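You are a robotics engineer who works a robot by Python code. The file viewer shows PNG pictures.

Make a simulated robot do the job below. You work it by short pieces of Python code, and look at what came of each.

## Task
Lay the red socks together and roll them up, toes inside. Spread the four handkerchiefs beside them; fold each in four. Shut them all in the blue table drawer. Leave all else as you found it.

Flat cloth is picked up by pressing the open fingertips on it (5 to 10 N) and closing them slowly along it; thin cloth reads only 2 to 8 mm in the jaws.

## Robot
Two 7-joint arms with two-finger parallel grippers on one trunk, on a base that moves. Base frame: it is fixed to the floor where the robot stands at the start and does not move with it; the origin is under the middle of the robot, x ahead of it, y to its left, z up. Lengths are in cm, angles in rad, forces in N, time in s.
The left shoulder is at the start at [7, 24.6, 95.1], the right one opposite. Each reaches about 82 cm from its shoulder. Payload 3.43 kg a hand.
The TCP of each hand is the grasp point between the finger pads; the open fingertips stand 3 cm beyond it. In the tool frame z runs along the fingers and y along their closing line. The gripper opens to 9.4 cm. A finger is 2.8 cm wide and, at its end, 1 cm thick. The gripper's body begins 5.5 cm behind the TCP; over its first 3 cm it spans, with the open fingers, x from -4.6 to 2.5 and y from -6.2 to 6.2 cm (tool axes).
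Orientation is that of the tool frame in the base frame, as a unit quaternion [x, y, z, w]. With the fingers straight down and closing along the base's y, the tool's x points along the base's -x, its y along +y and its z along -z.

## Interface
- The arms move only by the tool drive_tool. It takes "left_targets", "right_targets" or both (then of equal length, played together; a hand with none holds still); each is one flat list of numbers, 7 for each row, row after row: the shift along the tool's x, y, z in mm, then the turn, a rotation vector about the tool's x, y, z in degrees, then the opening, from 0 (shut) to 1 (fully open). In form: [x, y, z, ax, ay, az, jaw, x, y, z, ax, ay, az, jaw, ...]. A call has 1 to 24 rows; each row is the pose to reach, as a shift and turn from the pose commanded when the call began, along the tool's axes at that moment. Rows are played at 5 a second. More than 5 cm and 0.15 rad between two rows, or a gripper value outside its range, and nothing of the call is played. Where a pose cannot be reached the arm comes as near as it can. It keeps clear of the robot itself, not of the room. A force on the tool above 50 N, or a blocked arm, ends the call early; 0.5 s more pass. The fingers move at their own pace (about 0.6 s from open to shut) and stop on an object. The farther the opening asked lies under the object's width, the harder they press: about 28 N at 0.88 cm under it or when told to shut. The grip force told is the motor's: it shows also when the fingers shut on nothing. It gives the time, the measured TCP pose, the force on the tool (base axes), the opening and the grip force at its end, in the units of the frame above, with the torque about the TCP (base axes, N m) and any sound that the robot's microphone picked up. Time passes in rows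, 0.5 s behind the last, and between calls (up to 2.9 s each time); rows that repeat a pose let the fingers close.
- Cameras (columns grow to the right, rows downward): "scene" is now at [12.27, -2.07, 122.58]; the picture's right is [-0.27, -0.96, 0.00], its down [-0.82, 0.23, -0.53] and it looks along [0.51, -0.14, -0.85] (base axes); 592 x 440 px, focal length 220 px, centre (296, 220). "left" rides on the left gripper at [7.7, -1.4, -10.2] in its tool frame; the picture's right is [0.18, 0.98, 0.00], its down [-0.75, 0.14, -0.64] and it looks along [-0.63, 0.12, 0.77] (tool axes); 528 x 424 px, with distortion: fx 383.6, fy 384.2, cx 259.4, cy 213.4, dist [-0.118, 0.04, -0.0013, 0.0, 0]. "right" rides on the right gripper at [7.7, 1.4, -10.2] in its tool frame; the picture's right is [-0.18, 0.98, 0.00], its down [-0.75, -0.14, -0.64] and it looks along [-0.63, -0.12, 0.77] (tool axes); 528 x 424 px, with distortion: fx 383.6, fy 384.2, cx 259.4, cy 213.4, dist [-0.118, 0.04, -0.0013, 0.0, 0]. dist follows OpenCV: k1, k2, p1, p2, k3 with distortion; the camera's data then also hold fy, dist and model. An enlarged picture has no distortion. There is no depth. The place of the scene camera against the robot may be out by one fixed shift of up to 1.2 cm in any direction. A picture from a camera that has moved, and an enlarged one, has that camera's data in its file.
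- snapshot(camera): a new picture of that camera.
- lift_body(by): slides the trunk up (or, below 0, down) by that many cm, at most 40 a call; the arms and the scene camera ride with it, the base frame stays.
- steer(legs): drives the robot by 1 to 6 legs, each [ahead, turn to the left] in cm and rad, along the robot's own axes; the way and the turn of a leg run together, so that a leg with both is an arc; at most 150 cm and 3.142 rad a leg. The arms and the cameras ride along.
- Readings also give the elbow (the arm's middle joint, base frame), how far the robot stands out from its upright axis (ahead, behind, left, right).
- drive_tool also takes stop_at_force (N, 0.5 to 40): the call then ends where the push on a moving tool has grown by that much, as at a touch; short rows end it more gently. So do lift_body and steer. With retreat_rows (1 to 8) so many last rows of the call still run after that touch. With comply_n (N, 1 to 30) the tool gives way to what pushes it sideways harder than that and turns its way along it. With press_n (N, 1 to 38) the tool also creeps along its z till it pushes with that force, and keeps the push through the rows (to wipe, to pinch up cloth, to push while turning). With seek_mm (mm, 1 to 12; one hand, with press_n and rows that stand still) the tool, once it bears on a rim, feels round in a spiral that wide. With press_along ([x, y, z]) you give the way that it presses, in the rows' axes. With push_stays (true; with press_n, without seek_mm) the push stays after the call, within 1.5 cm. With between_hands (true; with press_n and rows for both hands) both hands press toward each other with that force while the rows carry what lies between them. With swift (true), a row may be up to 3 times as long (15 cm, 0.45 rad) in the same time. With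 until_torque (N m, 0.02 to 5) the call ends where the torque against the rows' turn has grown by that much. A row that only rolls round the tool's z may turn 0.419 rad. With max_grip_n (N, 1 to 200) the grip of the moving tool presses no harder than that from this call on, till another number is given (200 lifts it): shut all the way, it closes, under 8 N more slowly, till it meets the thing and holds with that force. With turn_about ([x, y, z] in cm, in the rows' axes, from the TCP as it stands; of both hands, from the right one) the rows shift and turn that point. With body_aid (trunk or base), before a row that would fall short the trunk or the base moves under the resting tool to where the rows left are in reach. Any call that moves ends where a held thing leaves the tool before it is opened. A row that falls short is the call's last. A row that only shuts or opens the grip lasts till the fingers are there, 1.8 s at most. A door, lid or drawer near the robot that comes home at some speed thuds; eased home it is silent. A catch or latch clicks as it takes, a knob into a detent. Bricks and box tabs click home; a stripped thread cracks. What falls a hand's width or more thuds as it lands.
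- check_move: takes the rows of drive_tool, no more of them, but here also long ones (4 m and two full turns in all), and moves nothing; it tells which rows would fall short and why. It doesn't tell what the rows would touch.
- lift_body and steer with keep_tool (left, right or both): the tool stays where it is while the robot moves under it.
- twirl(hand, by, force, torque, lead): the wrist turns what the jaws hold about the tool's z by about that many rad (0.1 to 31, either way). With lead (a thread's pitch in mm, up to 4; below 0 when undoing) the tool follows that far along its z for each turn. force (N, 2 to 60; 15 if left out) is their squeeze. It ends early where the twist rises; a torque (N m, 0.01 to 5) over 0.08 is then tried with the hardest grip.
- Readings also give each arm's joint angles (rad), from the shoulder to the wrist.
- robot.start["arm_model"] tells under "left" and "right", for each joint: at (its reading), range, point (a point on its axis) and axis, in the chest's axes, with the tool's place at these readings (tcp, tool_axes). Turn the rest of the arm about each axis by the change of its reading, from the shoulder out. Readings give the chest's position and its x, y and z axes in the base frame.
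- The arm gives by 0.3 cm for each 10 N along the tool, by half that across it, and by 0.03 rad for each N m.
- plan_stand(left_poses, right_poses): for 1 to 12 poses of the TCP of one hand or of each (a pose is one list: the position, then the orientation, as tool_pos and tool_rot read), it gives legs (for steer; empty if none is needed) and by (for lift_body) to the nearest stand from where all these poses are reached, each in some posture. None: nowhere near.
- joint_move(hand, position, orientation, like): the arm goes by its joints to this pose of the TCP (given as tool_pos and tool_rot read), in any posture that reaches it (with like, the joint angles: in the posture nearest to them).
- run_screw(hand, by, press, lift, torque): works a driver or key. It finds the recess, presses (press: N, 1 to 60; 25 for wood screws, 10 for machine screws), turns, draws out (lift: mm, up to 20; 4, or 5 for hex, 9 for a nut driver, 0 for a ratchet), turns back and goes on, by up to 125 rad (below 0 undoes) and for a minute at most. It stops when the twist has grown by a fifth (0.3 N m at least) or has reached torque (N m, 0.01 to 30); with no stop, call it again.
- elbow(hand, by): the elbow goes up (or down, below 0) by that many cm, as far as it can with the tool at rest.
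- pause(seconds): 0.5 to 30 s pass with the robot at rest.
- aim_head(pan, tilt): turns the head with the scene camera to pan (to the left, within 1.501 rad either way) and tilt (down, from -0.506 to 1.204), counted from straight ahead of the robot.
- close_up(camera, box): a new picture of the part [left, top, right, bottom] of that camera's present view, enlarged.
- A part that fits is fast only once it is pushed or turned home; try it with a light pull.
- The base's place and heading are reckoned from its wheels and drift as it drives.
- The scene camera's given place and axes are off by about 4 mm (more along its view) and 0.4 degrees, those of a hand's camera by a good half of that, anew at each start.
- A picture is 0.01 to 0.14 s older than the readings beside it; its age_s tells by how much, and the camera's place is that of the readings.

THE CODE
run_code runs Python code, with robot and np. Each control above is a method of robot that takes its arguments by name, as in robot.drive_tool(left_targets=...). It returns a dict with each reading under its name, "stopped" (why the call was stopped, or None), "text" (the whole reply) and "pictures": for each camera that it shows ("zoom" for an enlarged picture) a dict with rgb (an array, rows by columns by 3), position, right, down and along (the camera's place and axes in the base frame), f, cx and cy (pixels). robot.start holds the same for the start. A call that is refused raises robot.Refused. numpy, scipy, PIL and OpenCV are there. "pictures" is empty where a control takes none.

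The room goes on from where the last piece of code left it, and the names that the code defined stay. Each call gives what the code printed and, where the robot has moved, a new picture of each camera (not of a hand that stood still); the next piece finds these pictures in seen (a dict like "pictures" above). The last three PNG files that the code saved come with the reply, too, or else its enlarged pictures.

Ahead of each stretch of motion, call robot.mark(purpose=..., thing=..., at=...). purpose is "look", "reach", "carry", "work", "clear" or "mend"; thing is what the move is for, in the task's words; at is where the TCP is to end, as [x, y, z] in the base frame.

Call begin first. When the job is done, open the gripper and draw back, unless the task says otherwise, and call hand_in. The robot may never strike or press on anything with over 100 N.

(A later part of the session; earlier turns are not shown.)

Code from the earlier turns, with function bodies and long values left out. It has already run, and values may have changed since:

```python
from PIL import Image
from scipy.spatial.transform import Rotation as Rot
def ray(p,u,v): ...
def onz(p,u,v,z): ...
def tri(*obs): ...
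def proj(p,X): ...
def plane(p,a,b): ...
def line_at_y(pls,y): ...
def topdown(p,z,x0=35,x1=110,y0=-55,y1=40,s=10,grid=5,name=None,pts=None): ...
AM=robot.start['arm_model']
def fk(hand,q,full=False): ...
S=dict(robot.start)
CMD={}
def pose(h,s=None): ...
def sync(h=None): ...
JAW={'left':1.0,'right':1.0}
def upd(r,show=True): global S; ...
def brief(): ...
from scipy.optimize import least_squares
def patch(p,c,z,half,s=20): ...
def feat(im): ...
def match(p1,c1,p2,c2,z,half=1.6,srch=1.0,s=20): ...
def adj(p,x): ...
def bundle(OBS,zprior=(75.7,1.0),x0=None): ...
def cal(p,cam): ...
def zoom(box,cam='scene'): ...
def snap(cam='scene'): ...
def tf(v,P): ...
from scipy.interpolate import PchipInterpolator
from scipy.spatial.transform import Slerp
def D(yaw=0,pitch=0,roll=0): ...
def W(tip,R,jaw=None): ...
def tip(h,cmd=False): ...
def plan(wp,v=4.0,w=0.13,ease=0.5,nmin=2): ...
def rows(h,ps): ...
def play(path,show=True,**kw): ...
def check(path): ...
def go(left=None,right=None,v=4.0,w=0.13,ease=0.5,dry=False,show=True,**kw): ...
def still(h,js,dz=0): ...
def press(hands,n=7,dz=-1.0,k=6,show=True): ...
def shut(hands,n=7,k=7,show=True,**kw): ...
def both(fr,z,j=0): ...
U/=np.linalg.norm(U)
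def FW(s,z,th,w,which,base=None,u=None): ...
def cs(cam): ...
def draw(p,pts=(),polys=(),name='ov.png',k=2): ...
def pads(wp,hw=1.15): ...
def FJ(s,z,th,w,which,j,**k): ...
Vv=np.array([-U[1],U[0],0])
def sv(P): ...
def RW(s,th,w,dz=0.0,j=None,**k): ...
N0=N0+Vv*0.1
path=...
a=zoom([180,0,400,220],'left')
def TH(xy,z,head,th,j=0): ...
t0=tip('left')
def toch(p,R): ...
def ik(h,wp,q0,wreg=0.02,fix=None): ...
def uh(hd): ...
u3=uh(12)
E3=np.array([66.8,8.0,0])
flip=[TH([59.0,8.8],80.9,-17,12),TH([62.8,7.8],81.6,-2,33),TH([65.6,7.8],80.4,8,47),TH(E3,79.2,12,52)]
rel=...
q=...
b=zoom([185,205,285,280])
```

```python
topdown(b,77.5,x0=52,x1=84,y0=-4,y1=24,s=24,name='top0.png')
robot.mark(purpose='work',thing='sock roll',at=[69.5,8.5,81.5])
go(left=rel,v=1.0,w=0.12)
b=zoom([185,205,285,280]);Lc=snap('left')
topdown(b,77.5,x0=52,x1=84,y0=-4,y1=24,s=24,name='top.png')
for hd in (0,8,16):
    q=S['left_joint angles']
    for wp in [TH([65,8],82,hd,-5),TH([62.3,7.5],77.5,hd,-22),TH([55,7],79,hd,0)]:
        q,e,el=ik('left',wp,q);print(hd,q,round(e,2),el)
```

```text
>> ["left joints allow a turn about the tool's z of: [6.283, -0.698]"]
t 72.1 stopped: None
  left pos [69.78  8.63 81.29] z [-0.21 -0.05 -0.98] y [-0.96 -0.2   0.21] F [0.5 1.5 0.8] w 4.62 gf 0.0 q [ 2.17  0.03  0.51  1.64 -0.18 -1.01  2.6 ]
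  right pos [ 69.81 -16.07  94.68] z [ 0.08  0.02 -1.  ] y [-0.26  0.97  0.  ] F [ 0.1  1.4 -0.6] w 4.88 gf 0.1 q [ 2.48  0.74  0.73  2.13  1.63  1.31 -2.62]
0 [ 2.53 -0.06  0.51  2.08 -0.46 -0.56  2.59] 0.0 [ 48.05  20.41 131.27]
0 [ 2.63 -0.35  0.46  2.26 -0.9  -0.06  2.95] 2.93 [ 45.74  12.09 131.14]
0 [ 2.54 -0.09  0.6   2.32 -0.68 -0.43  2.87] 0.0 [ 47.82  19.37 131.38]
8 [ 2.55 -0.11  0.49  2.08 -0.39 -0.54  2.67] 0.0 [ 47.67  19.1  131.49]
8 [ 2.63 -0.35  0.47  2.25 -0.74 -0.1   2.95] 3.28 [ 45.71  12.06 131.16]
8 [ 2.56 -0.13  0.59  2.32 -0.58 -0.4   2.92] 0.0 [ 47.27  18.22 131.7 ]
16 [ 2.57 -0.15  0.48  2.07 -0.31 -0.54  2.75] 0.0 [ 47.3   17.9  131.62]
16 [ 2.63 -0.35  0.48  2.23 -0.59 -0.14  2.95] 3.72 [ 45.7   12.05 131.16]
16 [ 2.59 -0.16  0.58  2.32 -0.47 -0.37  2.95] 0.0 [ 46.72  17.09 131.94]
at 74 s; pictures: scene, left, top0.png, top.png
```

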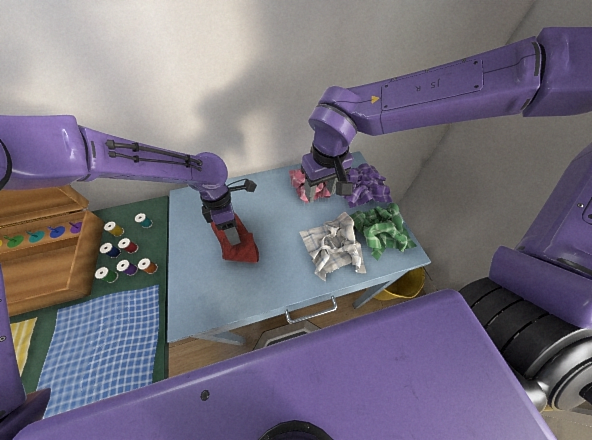

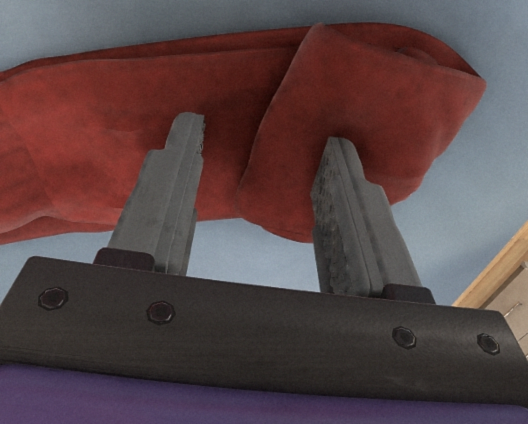

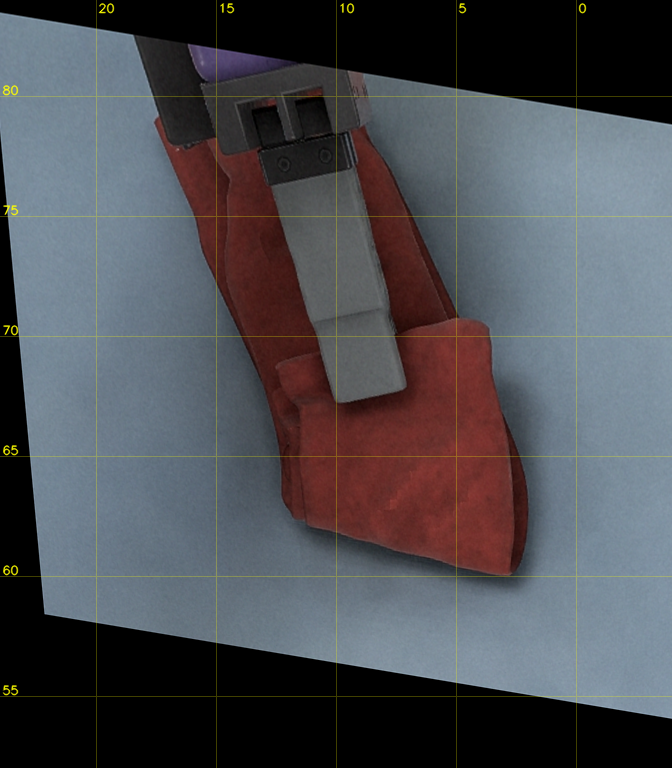

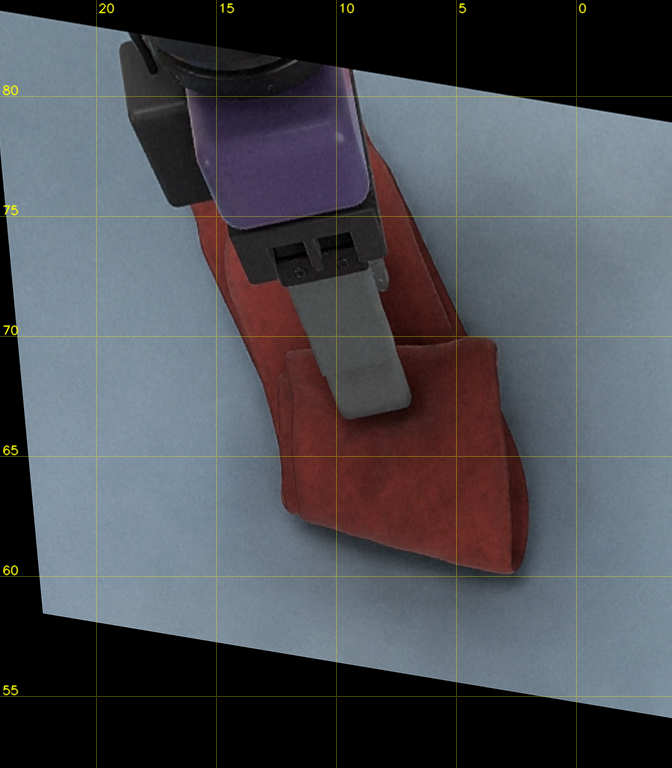

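```python
def rows(h,ps):
    p0,Rs=CMD[h];o=[];prev=np.zeros(3)
    for p,R,j in ps:
        rv=(Rs.inv()*R).as_rotvec();n=np.linalg.norm(rv)
        if n>1e-6:
            alt=rv*(1-2*np.pi/n)
            if np.linalg.norm(alt-prev)<np.linalg.norm(rv-prev): rv=alt
        prev=rv
        o+=list(Rs.inv().apply(p-p0)*10)+list(np.degrees(rv))+[j]
    return [float(a) for a in o]
SIDE=-1
def RO(head,th): return D(head+90*SIDE,0,th*SIDE)
def FW(s,z,th,w,which,base=None,u=None):
    base=N0 if base is None else base;u=U if u is None else u
    R=RO(np.degrees(np.arctan2(u[1],u[0])),th);yf=-SIDE*R.apply([0,1,0])
    return W(base+u*s+np.array([0,0,z])-which*yf*w/2,R,w/9.4)
def TH(xy,z,head,th,j=0): return W([xy[0],xy[1],z],RO(head,th),j)
U=uh(-8);N0=np.array([61.3,7.3,0.]);Vv=np.array([-U[1],U[0],0])
app=[W([68.6,8.4,81.5],D(92,0,5),.52),W([65.5,7.8,83.5],D(0),.56),RW(-1.0,-12,5.6,4.2)]
u4=uh(32);E4=np.array([66.5,10.0,0])
rest=[RW(-0.9,-26,5.6),RW(2.2,-12,2,1.2),TH([56,5.5],79.3,-5,0),TH([61.5,7.3],82.5,12,30),TH(E4,79.8,32,52)]
go(left=app+rest,dry=True)
q=S['left_joint angles']
for wp in app+rest:
    q,e,el=ik('left',wp,q);print(q,round(e,2),el)
```

```text
46 rows: every row is in reach
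[ 2.32  0.03  0.53  1.79 -0.31 -0.91  2.54] 0.0 [ 52.02  23.51 127.07]
[ 2.25  0.32  0.78  2.   -0.79 -1.05  1.41] 0.0 [ 51.46  31.08 125.22]
[ 2.14  0.43  0.86  2.23 -1.36 -1.03  0.16] 0.0 [ 51.92  34.06 122.25]
[ 1.97  0.45  0.82  2.35 -1.93 -1.16  0.61] 0.0 [ 53.4   35.05 117.9 ]
[ 1.93  0.47  0.93  2.15 -1.48 -1.14  0.19] 0.0 [ 53.6   35.29 116.89]
[ 1.98  0.43  0.98  2.26 -1.19 -1.2   0.26] 0.0 [ 53.61  34.21 118.56]
[ 1.81  0.47  1.08  1.72 -0.4  -1.64  0.03] 0.0 [ 54.42  35.09 114.15]
[ 1.56  0.45  1.1   1.23  0.02 -1.9   0.03] 0.0 [ 55.04  34.74 107.53]
at 74 s; pictures: scene
```

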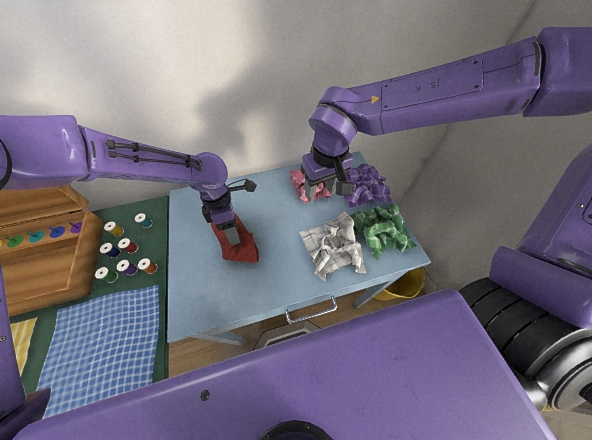

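```python
import inspect
LIM=[4.85,0.146]
def plan(wp,v=4.0,w=0.13,ease=0.5,nmin=2,swift=False):
    from scipy.interpolate import CubicHermiteSpline
    lim=(14,0.43) if swift else (4.85,0.146)
    hands=list(wp);K=len(wp[hands[0]]);seq={}
    for h in hands:
        L_=[(CMD[h][0],CMD[h][1],JAW[h])]
        for p,R,j in wp[h]: L_.append((np.array(p,float),R,L_[-1][2] if j is None else j))
        seq[h]=L_
    vv=np.broadcast_to(v,K)
    dt=[max(max(np.linalg.norm(seq[h][k+1][0]-seq[h][k][0])/vv[k],(seq[h][k][1].inv()*seq[h][k+1][1]).magnitude()/w,abs(seq[h][k+1][2]-seq[h][k][2])/0.3,0.05) for h in hands) for k in range(K)]
    t=np.r_[0,np.cumsum(dt)];T=t[-1]
    N=max(nmin,int(np.ceil(T+2*ease)))
    while True:
        s=np.linspace(0,1,401);e=min(0.45,2*ease/N+1e-3)
        vel=np.minimum(1,np.minimum(s,1-s)/e+0.05);c=np.r_[0,np.cumsum((vel[1:]+vel[:-1])/2)];c/=c[-1]
        tt=np.clip(np.interp(np.arange(N+1)/N,s,c)*T,0,T);out={};ok=True
        for h in hands:
            tp=np.array([a[0]+3*a[1].apply([0,0,1]) for a in seq[h]])
            Rs=Slerp(t,Rot.concatenate([a[1] for a in seq[h]]))(tt)
            if K>1:
                dd=PchipInterpolator(t,tp).derivative()(t);sl=np.diff(tp,axis=0)/np.diff(t)[:,None];dd[0]=sl[0];dd[-1]=sl[-1]
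                P=CubicHermiteSpline(t,tp,dd)(tt)
            else: P=tp[0]+(tp[1]-tp[0])*(tt/T)[:,None]
            P=P-3*Rs.apply([0,0,1]);J=np.interp(tt,t,[a[2] for a in seq[h]])
            if np.linalg.norm(np.diff(P,axis=0),axis=1).max()>lim[0] or (Rs[:-1].inv()*Rs[1:]).magnitude().max()>lim[1]: ok=False
            out[h]=[(P[i],Rs[i],float(np.clip(J[i],0,1))) for i in range(1,N+1)]
        if ok: return out
        N+=1
def go(left=None,right=None,v=4.0,w=0.13,ease=0.5,dry=False,show=True,**kw):
    wp={h:x for h,x in (('left',left),('right',right)) if x}
    path=plan(wp,v,w,ease,swift=kw.get('swift',False))
    if dry: return check(path)
    return play(path,show,**kw)
robot.mark(purpose='reach',thing='sock roll',at=[62.5,7,83.5])
go(left=app,v=[1.3,2,2],w=0.22,swift=True)
b=zoom([185,205,285,280]);Lc=snap('left')
topdown(b,77.5,x0=52,x1=84,y0=-4,y1=24,s=24,name='top.png');topdown(Lc,77.5,x0=52,x1=84,y0=-4,y1=24,s=24,name='topL.png');
```

```text
>> ["left joints allow a turn about the tool's z of: [3.142, -3.84]"]
t 78.6 stopped: None
  left pos [62.49  7.13 83.76] z [ 0.2  -0.03 -0.98] y [ 0.97 -0.13  0.2 ] F [-0.6 -0.3 -0.4] w 5.51 gf 0.1 q [ 2.07  0.47  0.92  2.23 -1.37 -1.11  0.18]
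  right pos [ 69.85 -16.05  94.67] z [ 0.08  0.02 -1.  ] y [-0.26  0.97  0.  ] F [ 0.1  0.7 -0.4] w 4.88 gf 0.0 q [ 2.48  0.74  0.74  2.13  1.63  1.31 -2.62]
at 79 s; pictures: scene, left, top.png, topL.png
```

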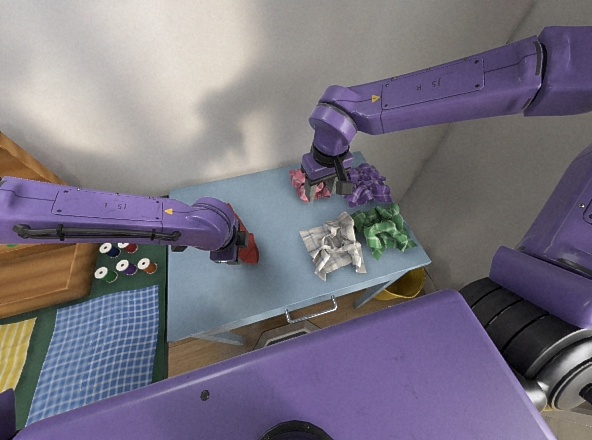

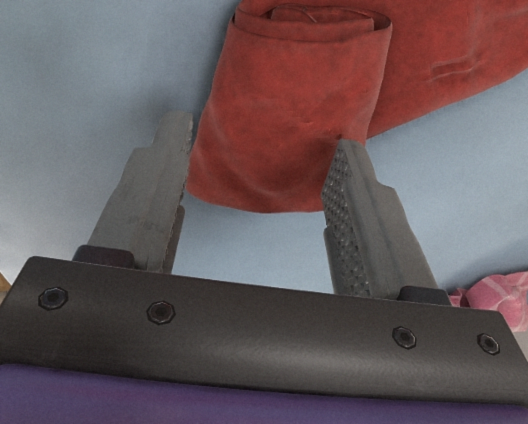

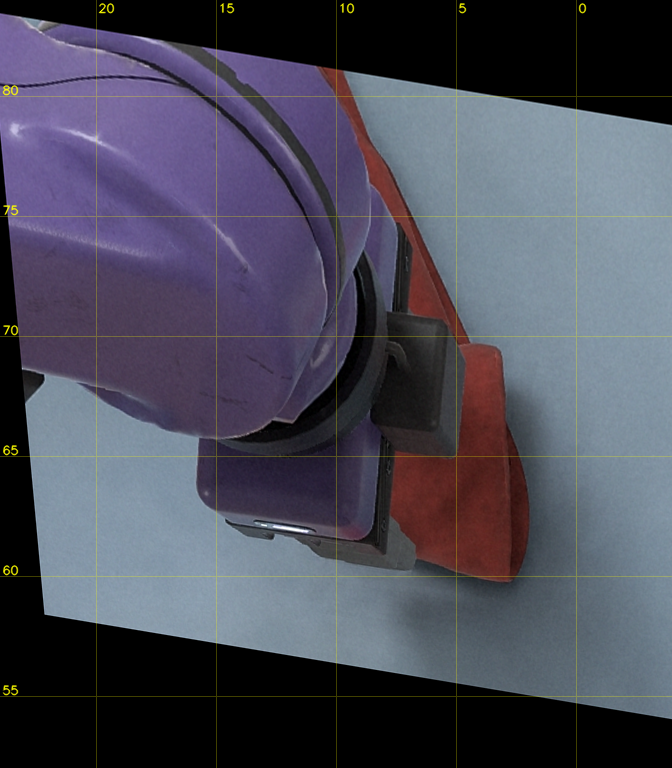

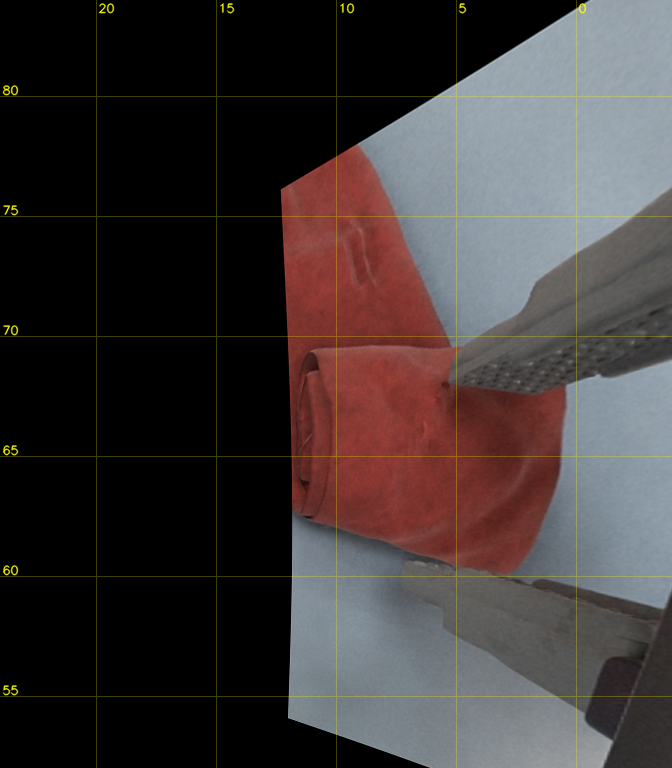

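```python
robot.mark(purpose='reach',thing='sock roll',at=[63.5,7,80.5])
go(left=[RW(-1.0,-24,5.7,1.6),RW(-0.9,-28,5.7)],v=1.5,show=False)
path={'left':[RW(-0.2,-25,4.9),RW(0.6,-23,4.0,.15),RW(1.4,-20,3.1,.6),RW(2.1,-16,2.3,1.05),RW(2.4,-14,2.0,1.25,0),RW(2.4,-14,2.0,1.27,0),RW(2.4,-14,2.0,1.3,0)]}
play(path)
a=zoom([140,0,400,220],'left')
t0=tip('left');print(t0)
if S['left_grip_width']>0.55:
    robot.mark(purpose='work',thing='sock roll',at=[56,4.5,82])
    go(left=[TH(t0[:2]+[-1.2,-0.2],78.7,-8,-10),TH([56.0,4.5],79.2,-8,0)],v=[1.0,2.0])
    b=zoom([185,195,305,302]);Lc=snap('left')
    topdown(b,76.6,x0=46,x1=80,y0=-6,y1=22,s=24,name='top.png');Image.fromarray(a['rgb']).save('a.png');Image.fromarray(b['rgb']).save('b.png')
```

```text
>> ["left joints allow a turn about the tool's z of: [3.316, -2.443]"]
  >> ["left joints allow a turn about the tool's z of: [3.142, -2.793]"]
t 82.2 stopped: None
  left pos [63.93  6.9  80.6 ] z [ 0.24 -0.04 -0.97] y [ 0.96 -0.13  0.24] F [-1.4 -0.6  0.6] w 1.29 gf 4.7 q [ 2.02  0.41  0.85  2.17 -1.52 -1.03  0.22]
  right pos [ 69.84 -16.06  94.67] z [ 0.08  0.02 -1.  ] y [-0.26  0.97  0.  ] F [ 0.2  0.4 -0.2] w 4.88 gf 0.0 q [ 2.48  0.74  0.74  2.13  1.63  1.31 -2.62]
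[64.65  6.79 77.69]
  >> ["left joints allow a turn about the tool's z of: [3.316, -3.665]"]
t 84.8 stopped: None
  left pos [56.01  4.44 82.06] z [-0.  0. -1.] y [ 0.99 -0.14 -0.  ] F [0.7 0.5 0.2] w 1.0 gf 13.1 q [ 2.05  0.34  0.93  2.24 -1.16 -1.1   0.19]
  right pos [ 69.84 -16.07  94.67] z [ 0.08  0.02 -1.  ] y [-0.26  0.97  0.  ] F [ 0.3  0.6 -0.1] w 4.88 gf 0.1 q [ 2.48  0.74  0.74  2.13  1.63  1.31 -2.62]
at 85 s; pictures: scene, left, top.png, a.png, b.png
```

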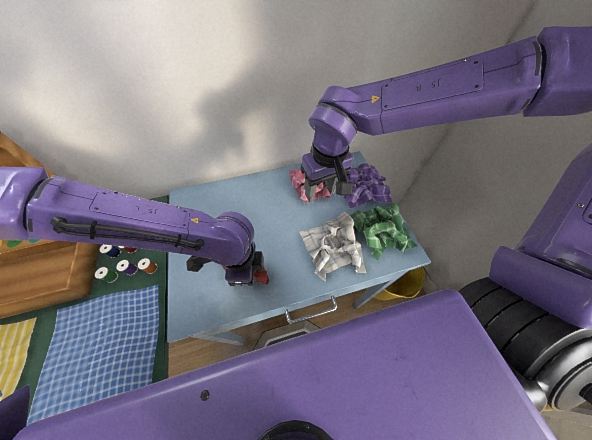

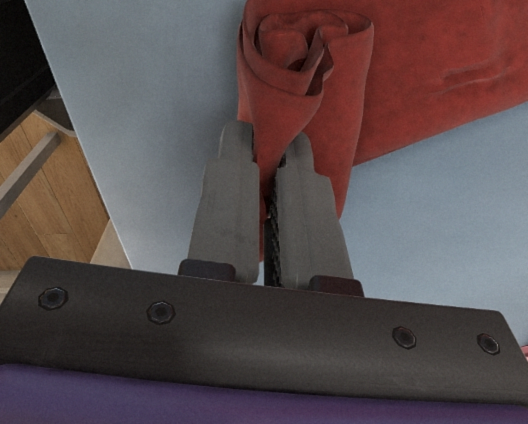

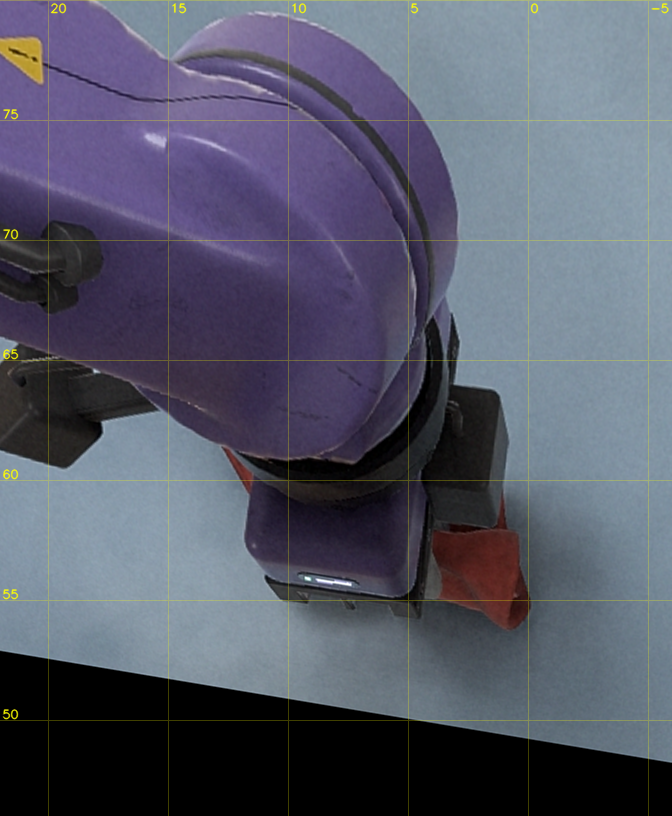

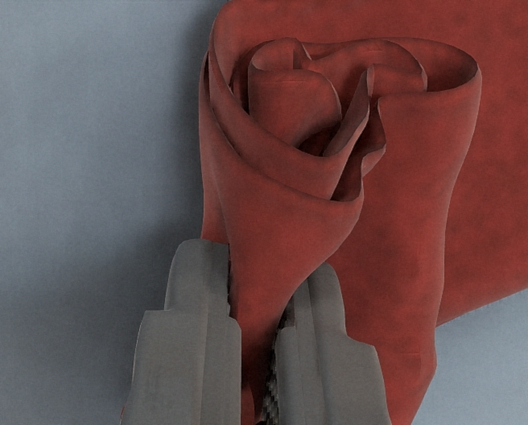

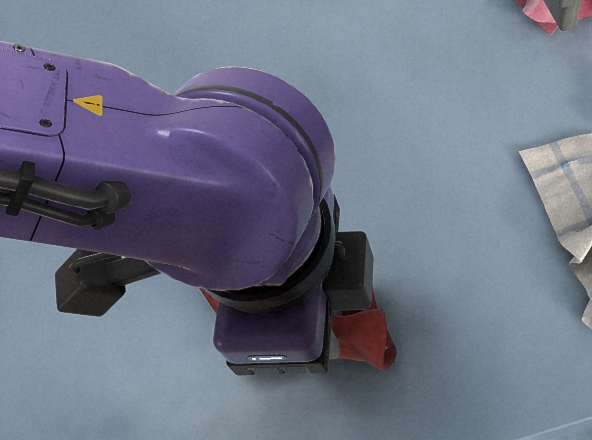

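```python
topdown(Lc,76.4,x0=46,x1=80,y0=-6,y1=22,s=24,name='topL.png')
for n,q,zz in [('front inner',(374,25),77.3),('front outer',(343,215),77.3),('tail edge a',(353,167),76),('tail edge b',(527,101),76)]: print(n,onz(Lc,*q,zz))
```

```text
front inner [59.98  9.01 77.3 ]
front outer [60.48 -0.12 77.3 ]
tail edge a [60.82  1.97 76.  ]
tail edge b [68.31  6.1  76.  ]
at 85 s; pictures: topL.png
```

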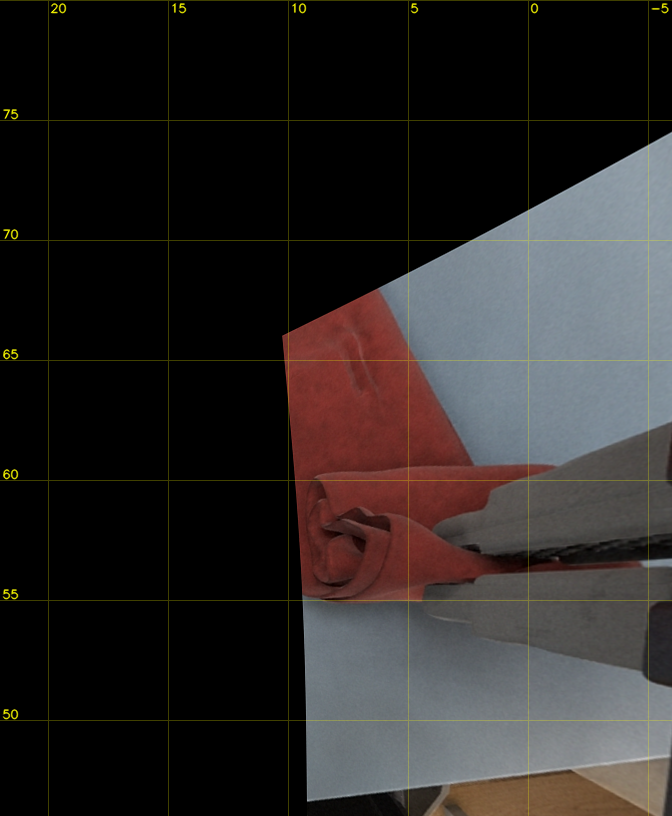

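```python
u4=uh(30);E4=np.array([65.2,9.0,0])
flip=[TH([57.8,5.0],81.6,-1,13),TH([61.2,6.6],82.6,14,32),TH([64.0,8.3],81.3,26,47),TH(E4,79.9,30,52)]
robot.mark(purpose='work',thing='sock roll',at=[67.3,10.2,81.8])
go(left=flip,v=1.5,w=0.125)
b=zoom([185,205,285,280]);Lc=snap('left')
topdown(b,77.8,x0=52,x1=84,y0=-4,y1=24,s=24,name='top.png');Image.fromarray(b['rgb']).save('b.png')
```

```text
>> ["left joints allow a turn about the tool's z of: [4.014, -3.665]"]
t 88.3 stopped: None
  left pos [67.27 10.26 81.57] z [-0.68 -0.39 -0.61] y [ 0.53  0.31 -0.79] F [2.6 4.2 2.3] w 0.93 gf 14.4 q [ 1.64  0.4   0.96  1.28  0.09 -1.82 -0.06]
  right pos [ 69.84 -16.05  94.68] z [ 0.08  0.02 -1.  ] y [-0.26  0.97  0.  ] F [ 0.7  0.7 -0.1] w 4.88 gf 0.0 q [ 2.47  0.74  0.73  2.13  1.63  1.3  -2.61]
at 88 s; pictures: scene, left, top.png, b.png
```

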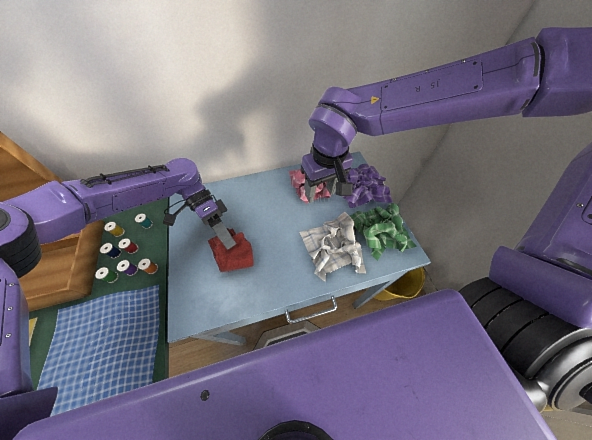

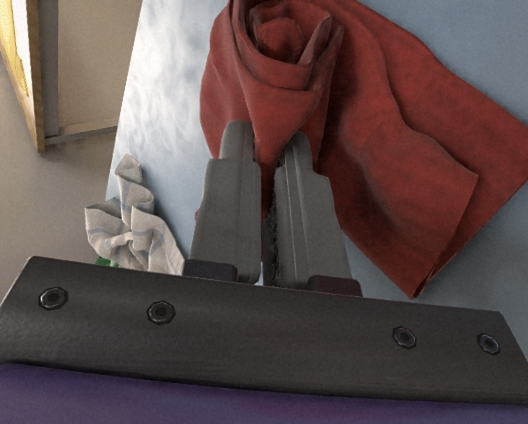

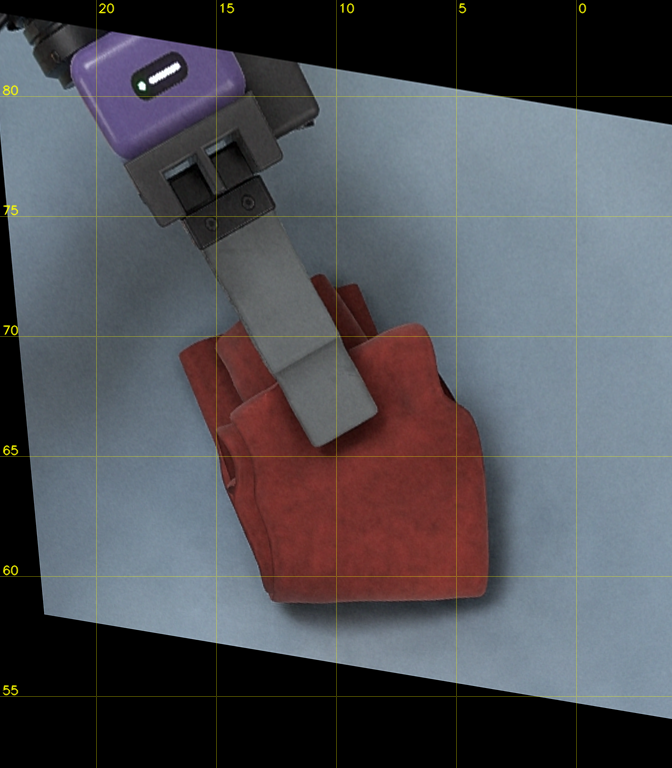

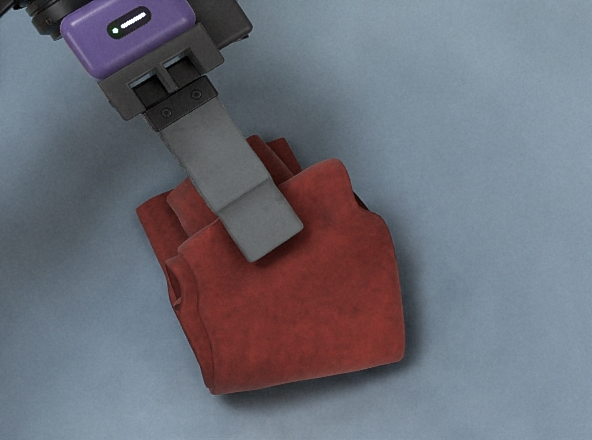

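```python
rel=[FW(-0.1,80.2,47,2.2,-1,E4,u4),FW(-0.2,80.2,37,2.9,-1,E4,u4),FW(-0.4,80.2,25,4.0,-1,E4,u4),FW(-0.8,80.0,8,5.8,-1,E4,u4)]
go(left=rel,v=1.0,w=0.12)
b=zoom([185,205,285,280]);Lc=snap('left')
topdown(b,77.8,x0=52,x1=84,y0=-4,y1=24,s=24,name='top.png');Image.fromarray(b['rgb']).save('b.png')
```

```text
>> ["left joints allow a turn about the tool's z of: [3.665, -3.665]"]
t 90.4 stopped: None
  left pos [67.41 10.28 82.38] z [-0.12 -0.07 -0.99] y [ 0.86  0.5  -0.14] F [0.5 1.6 0.3] w 5.81 gf 0.1 q [ 2.06  0.41  0.79  1.85 -0.75 -1.11  0.18]
  right pos [ 69.85 -16.03  94.67] z [ 0.08  0.02 -1.  ] y [-0.26  0.97  0.  ] F [ 0.5  1.4 -0.4] w 4.88 gf 0.1 q [ 2.48  0.74  0.73  2.13  1.63  1.31 -2.62]
at 91 s; pictures: scene, left, top.png, b.png
```

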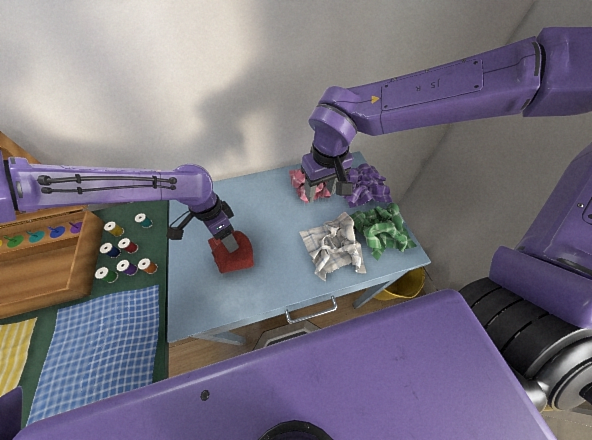

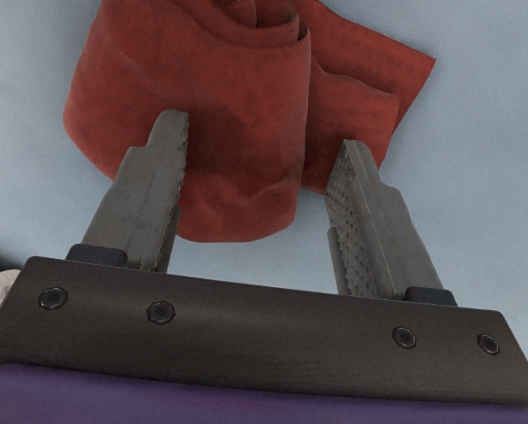

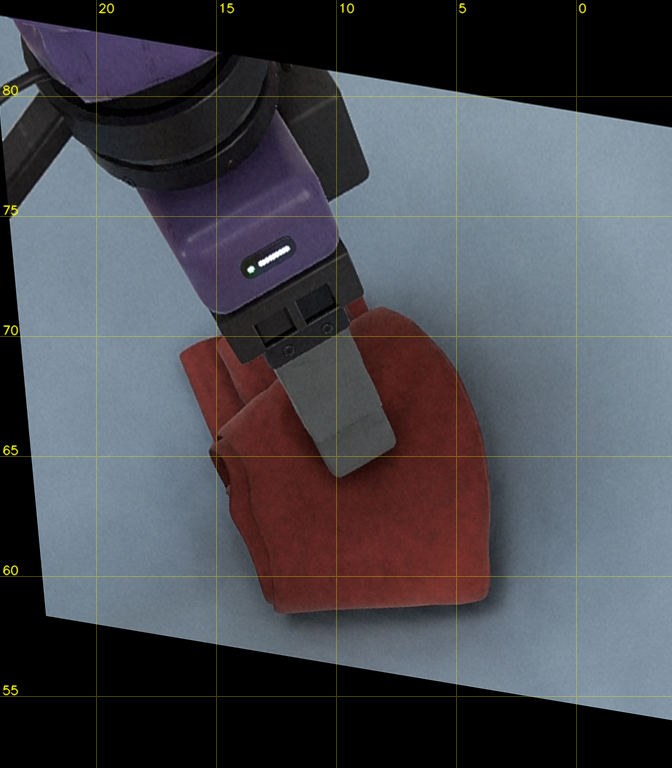

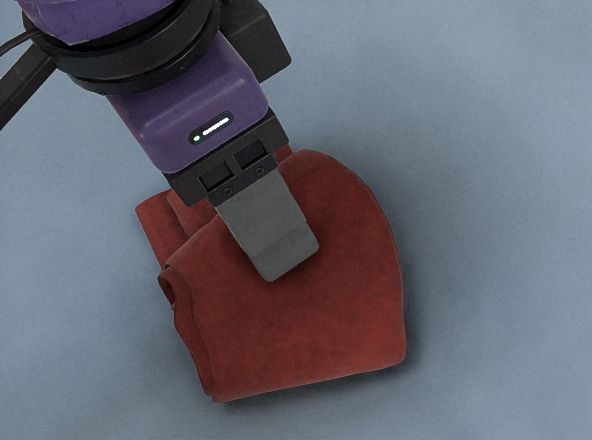

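```python
u5=uh(26)
go(left=[FW(-0.3,78.9,0,5.8,-1,E4,u4),FW(2.2,78.7,-4,5.8,-1,E4+np.array([0,0.1,0]),u4),FW(4.4,78.6,-4,5.8,-1,E4+np.array([0,0.2,0]),u4)],v=0.8,w=0.1)
b=zoom([185,205,285,280]);Lc=snap('left')
topdown(b,77.8,x0=52,x1=84,y0=-4,y1=24,s=24,name='top.png');Image.fromarray(b['rgb']).save('b.png')
```

```text
>> ["left joints allow a turn about the tool's z of: [3.491, -3.491]"]
t 93.6 stopped: None
  left pos [71.38 12.75 81.69] z [ 0.05  0.03 -1.  ] y [0.86 0.5  0.06] F [-0.6 -0.1  1. ] w 5.85 gf 0.1 q [ 2.1   0.35  0.71  1.83 -0.95 -1.02  0.26]
  right pos [ 69.85 -16.05  94.68] z [ 0.08  0.02 -1.  ] y [-0.26  0.97  0.  ] F [ 0.4  1.4 -0.2] w 4.88 gf 0.1 q [ 2.48  0.74  0.74  2.13  1.63  1.31 -2.62]
at 94 s; pictures: scene, left, top.png, b.png
```

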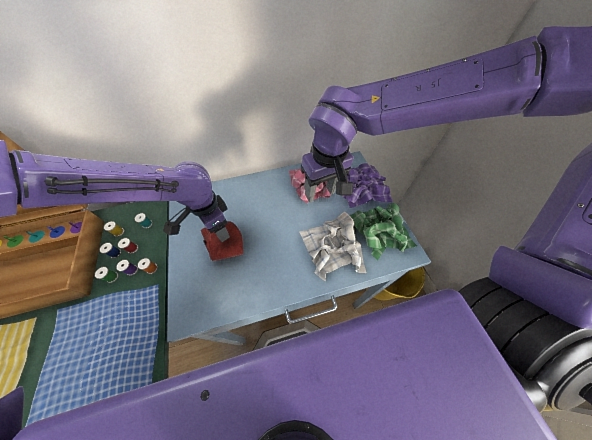

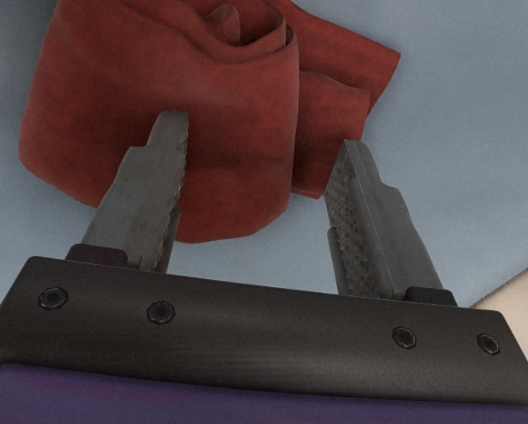

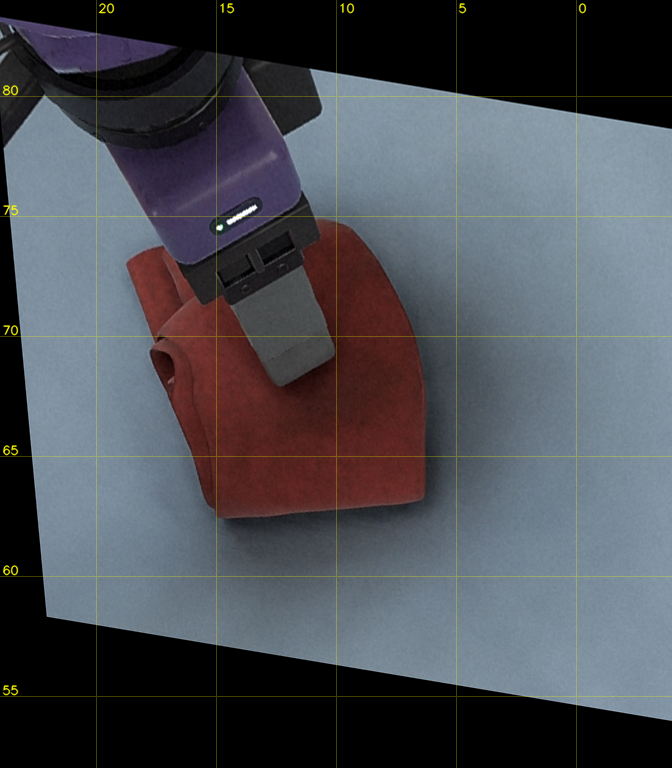

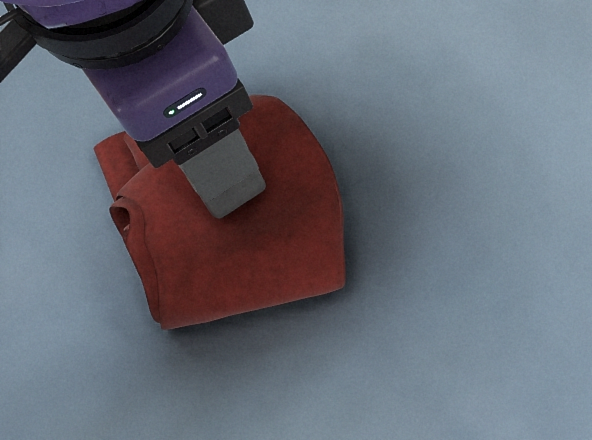

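```python
p,R=CMD['left'];j=JAW['left']
robot.mark(purpose='carry',thing='sock roll',at=[82,22.5,81.7])
go(left=[(p+np.array([10.5,9.8,0]),R,j)],v=1.6,ease=1.0)
robot.mark(purpose='clear',thing='sock roll',at=[72,20,96])
p,R=CMD['left']
go(left=[(p+np.array([0,0,4.0]),R,j),W([70,20,92],D(-45,0),.5)],v=[1.5,3.5])
b=zoom([165,175,255,242]);Zw_=zoom([290,203,390,288]);
Image.fromarray(b['rgb']).save('b.png');Image.fromarray(Zw_['rgb']).resize((1184,880),Image.LANCZOS).save('w.png')
```

```text
>> ["left joints allow a turn about the tool's z of: [2.967, -4.014]"]
t 96.5 stopped: None
  left pos [81.86 22.57 81.68] z [ 0.06  0.03 -1.  ] y [0.86 0.5  0.07] F [-0.5 -0.9  0.9] w 5.85 gf 0.2 q [ 1.93  0.43  0.74  1.36 -0.79 -1.18 -0.15]
  right pos [ 69.84 -16.06  94.67] z [ 0.08  0.02 -1.  ] y [-0.26  0.97  0.  ] F [ 0.3  1.4 -0.1] w 4.88 gf 0.1 q [ 2.48  0.74  0.74  2.13  1.63  1.31 -2.62]
  >> ["left joints allow a turn about the tool's z of: [4.363, -3.665]"]
t 98.9 stopped: None
  left pos [69.96 20.03 94.85] z [ 0.  0. -1.] y [0.71 0.71 0.  ] F [ 0.8  0.1 -0.6] w 4.88 gf 0.0 q [ 2.44  0.63  0.69  1.91 -0.6  -1.35  0.33]
  right pos [ 69.83 -16.05  94.68] z [ 0.08  0.02 -1.  ] y [-0.26  0.97  0.  ] F [0.3 1.1 0.2] w 4.88 gf 0.1 q [ 2.48  0.74  0.74  2.13  1.63  1.31 -2.62]
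at 99 s; pictures: scene, left, b.png, w.png
```

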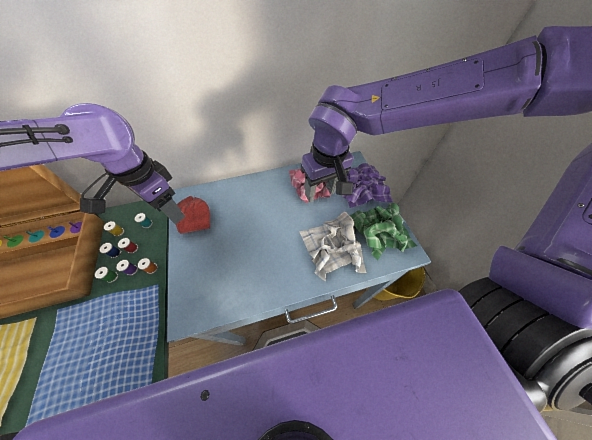

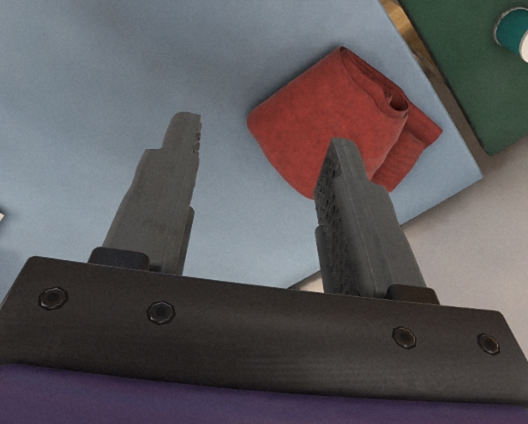

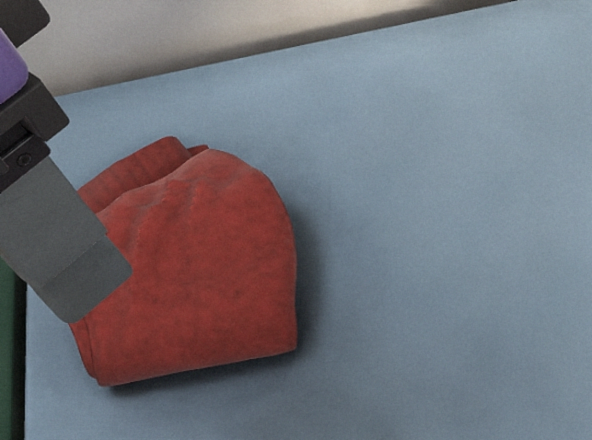

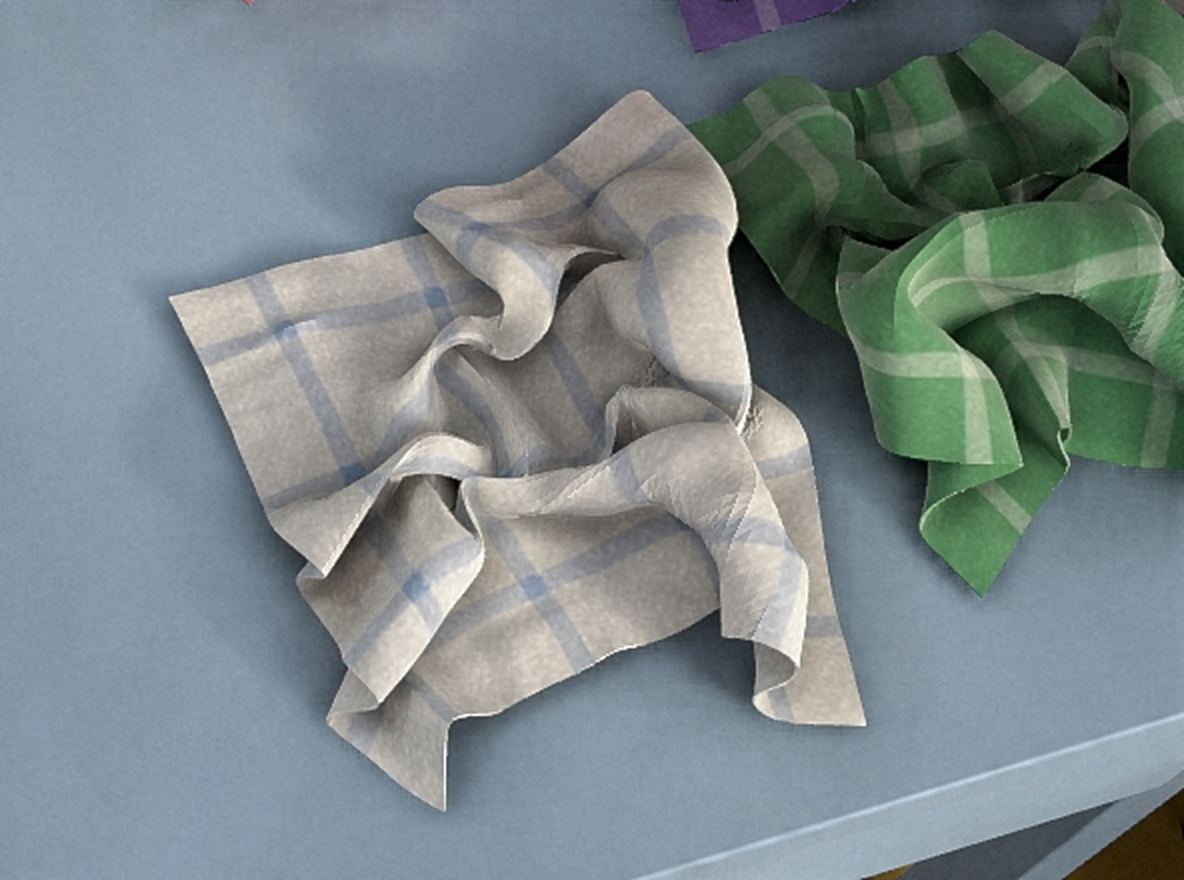

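```python
def o2(p,u,v,z,k=2): return onz(p,(u+0.5)/k-0.5,(v+0.5)/k-0.5,z)
for n,q in [('C1',(170,297)),('x11',(283,332)),('x12',(435,297)),('x21',(352,472)),('e1',(258,277)),('e2',(203,360)),('C2',(445,810)),('C2a',(449,722)),('C2b',(328,720)),('C3',(866,725)),('C3a',(770,720)),('C3b',(832,620)),('C3c',(812,465))]:
    print(n,o2(Zw_,*q,76.1))
topdown(Zw_,76.2,x0=48,x1=78,y0=-34,y1=-6,s=32,grid=2,name='top.png')
for yaw in (-90,-45,0,45,90,135):
    for seed in ([2.3,.6,.7,2.1,1.6,1.2,-1],[2.3,.6,.7,2.1,1.6,1.2,2],[2.3,.6,.7,2.1,-1,-1.2,0]):
        q,e,el=ik('right',W([55,-24,77],D(yaw,5)),seed,wreg=0.05);print(yaw,q,round(e,2),el)
```

```text
C1 [ 68.51 -10.71  76.1 ]
x11 [ 66.81 -13.8   76.1 ]
x12 [ 67.21 -18.51  76.1 ]
x21 [ 62.08 -14.86  76.1 ]
e1 [ 68.75 -13.43  76.1 ]
e2 [ 66.29 -11.3   76.1 ]
C2 [ 52.24 -15.22  76.1 ]
C2a [ 54.53 -15.88  76.1 ]
C2b [ 55.12 -12.68  76.1 ]
C3 [ 52.6  -26.92  76.1 ]
C3a [ 53.16 -24.42  76.1 ]
C3b [ 55.59 -26.96  76.1 ]
C3c [ 60.13 -27.89  76.1 ]
-90 [ 1.05  1.26  1.66  2.46  0.59  1.92 -0.85] 2.59 [ 48.09 -52.69 103.38]
-90 [ 1.29  1.25  1.42  2.46  0.67  1.83 -0.78] 2.59 [ 48.96 -52.57 105.31]
-90 [ 1.26  1.25  1.45  2.46 -1.32 -1.84 -2.77] 2.59 [ 48.85 -52.59 105.1 ]
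-45 [ 0.8   1.25  1.9   2.46  0.5   1.96 -1.69] 3.62 [ 46.91 -52.78 101.46]
-45 [ 2.92  0.9  -0.72  2.46  2.81  0.21  2.95] 15.06 [ 43.27 -50.59 124.45]
-45 [ 1.2   1.26  1.5   2.46 -1.37 -1.82  2.71] 3.62 [ 48.42 -52.76 104.65]
0 [ 0.78  1.31  1.93  2.46  0.59  1.82 -2.46] 4.22 [ 45.68 -53.6  102.47]
0 [ 2.61  0.4  -0.18  2.46  2.81  0.25  2.95] 7.34 [ 51.87 -37.22 130.43]
0 [ 1.11  1.33  1.59  2.46 -1.41 -1.72  1.81] 4.22 [ 46.71 -53.61 104.66]
45 [ 2.3   1.11  0.36  2.46  1.12  1.14 -2.95] 3.97 [ 49.67 -51.41 116.09]
45 [2.52 0.11 0.01 2.46 2.81 0.15 2.67] 3.96 [ 54.13 -28.25 130.74]
45 [ 1.14  1.4   1.56  2.46 -1.4  -1.6   0.89] 3.96 [ 45.06 -54.45 105.71]
90 [ 2.5   0.78  0.12  2.46 -1.27 -0.73 -0.17] 3.04 [ 51.86 -45.66 123.94]
90 [1.13 1.43 1.58 2.46 0.86 1.57 2.26] 3.04 [ 44.3  -54.77 106.07]
90 [ 1.29  1.43  1.42  2.46 -1.35 -1.55  0.04] 3.04 [ 44.53 -54.74 106.63]
135 [1.29 1.41 1.44 2.46 0.88 1.61 1.49] 2.07 [ 45.11 -54.51 106.49]
135 [1.4  1.4  1.32 2.46 0.9  1.59 1.5 ] 2.07 [ 45.33 -54.47 106.98]
135 [ 1.48  1.4   1.24  2.46 -1.31 -1.57 -0.71] 2.07 [ 45.47 -54.44 107.36]
at 99 s; pictures: top.png
```

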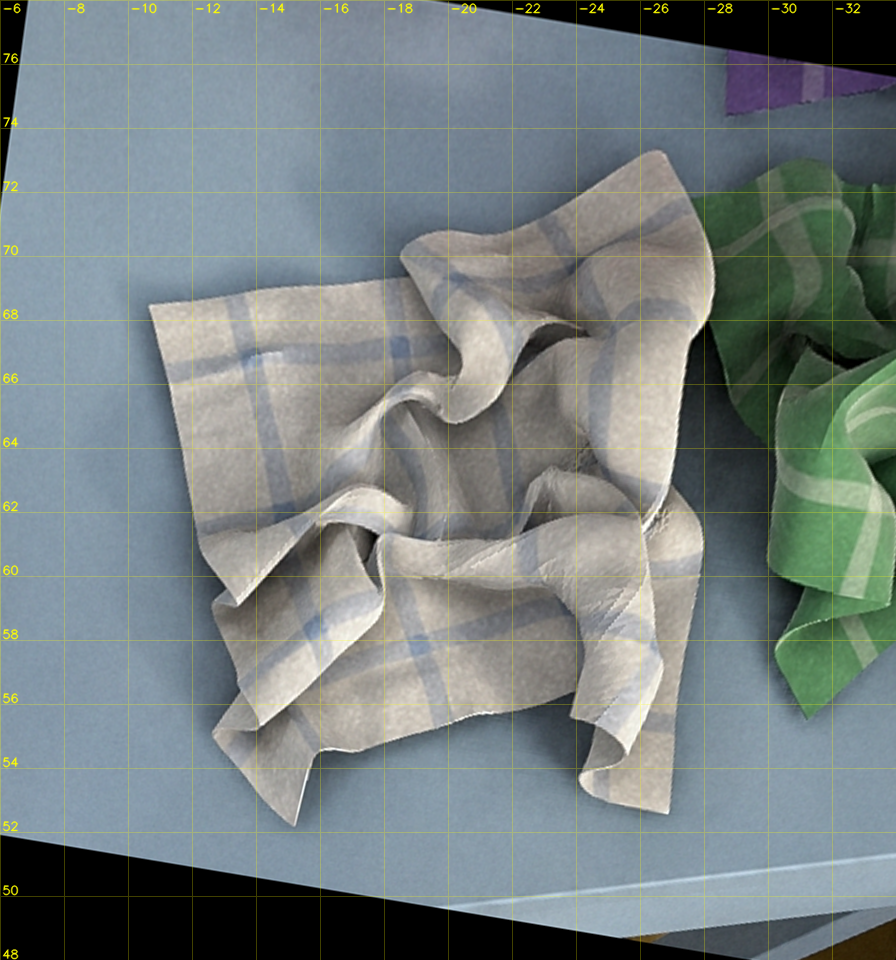

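```python
robot.mark(purpose='reach',thing='white handkerchief',at=[54,-14.5,84])
upd(robot.lift_body(by=8),False);sync()
wl=[W([61,4,92],D(-60),.42),W([53.8,-14.3,81.5],D(-80),.36)]
wr=[W([66,-27,96],D(-35),.45),W([60,-35,93],D(-83),.36)]
c=go(left=wl,right=wr,dry=True)
if 'every row' in c['text']:
    go(left=wl,right=wr,v=4.2,w=0.14)
    Lc=snap('left');a=zoom([150,0,400,200],'left')
    Image.fromarray(a['rgb']).resize((1056,848),Image.LANCZOS).save('a.png')
```

```text
15 rows: every row is in reach
  >> ["left joints allow a turn about the tool's z of: [3.84, -0.524]", "right joints allow a turn about the tool's z of: [5.236, -1.396]"]
t 104.1 stopped: None
  left pos [ 53.88 -14.47  84.63] z [ 0.  0. -1.] y [0.98 0.18 0.  ] F [0.5 0.7 0.1] w 3.37 gf 0.1 q [ 1.86 -0.33  1.03  1.71 -1.04 -1.09  0.67]
  right pos [ 59.95 -35.08  96.03] z [-0.  0. -1.] y [0.99 0.12 0.  ] F [ 1.   1.3 -0.4] w 3.29 gf 0.0 q [ 2.53  2.    0.63  2.48  0.49  2.3  -1.8 ]
at 104 s; pictures: scene, right, left, a.png
```

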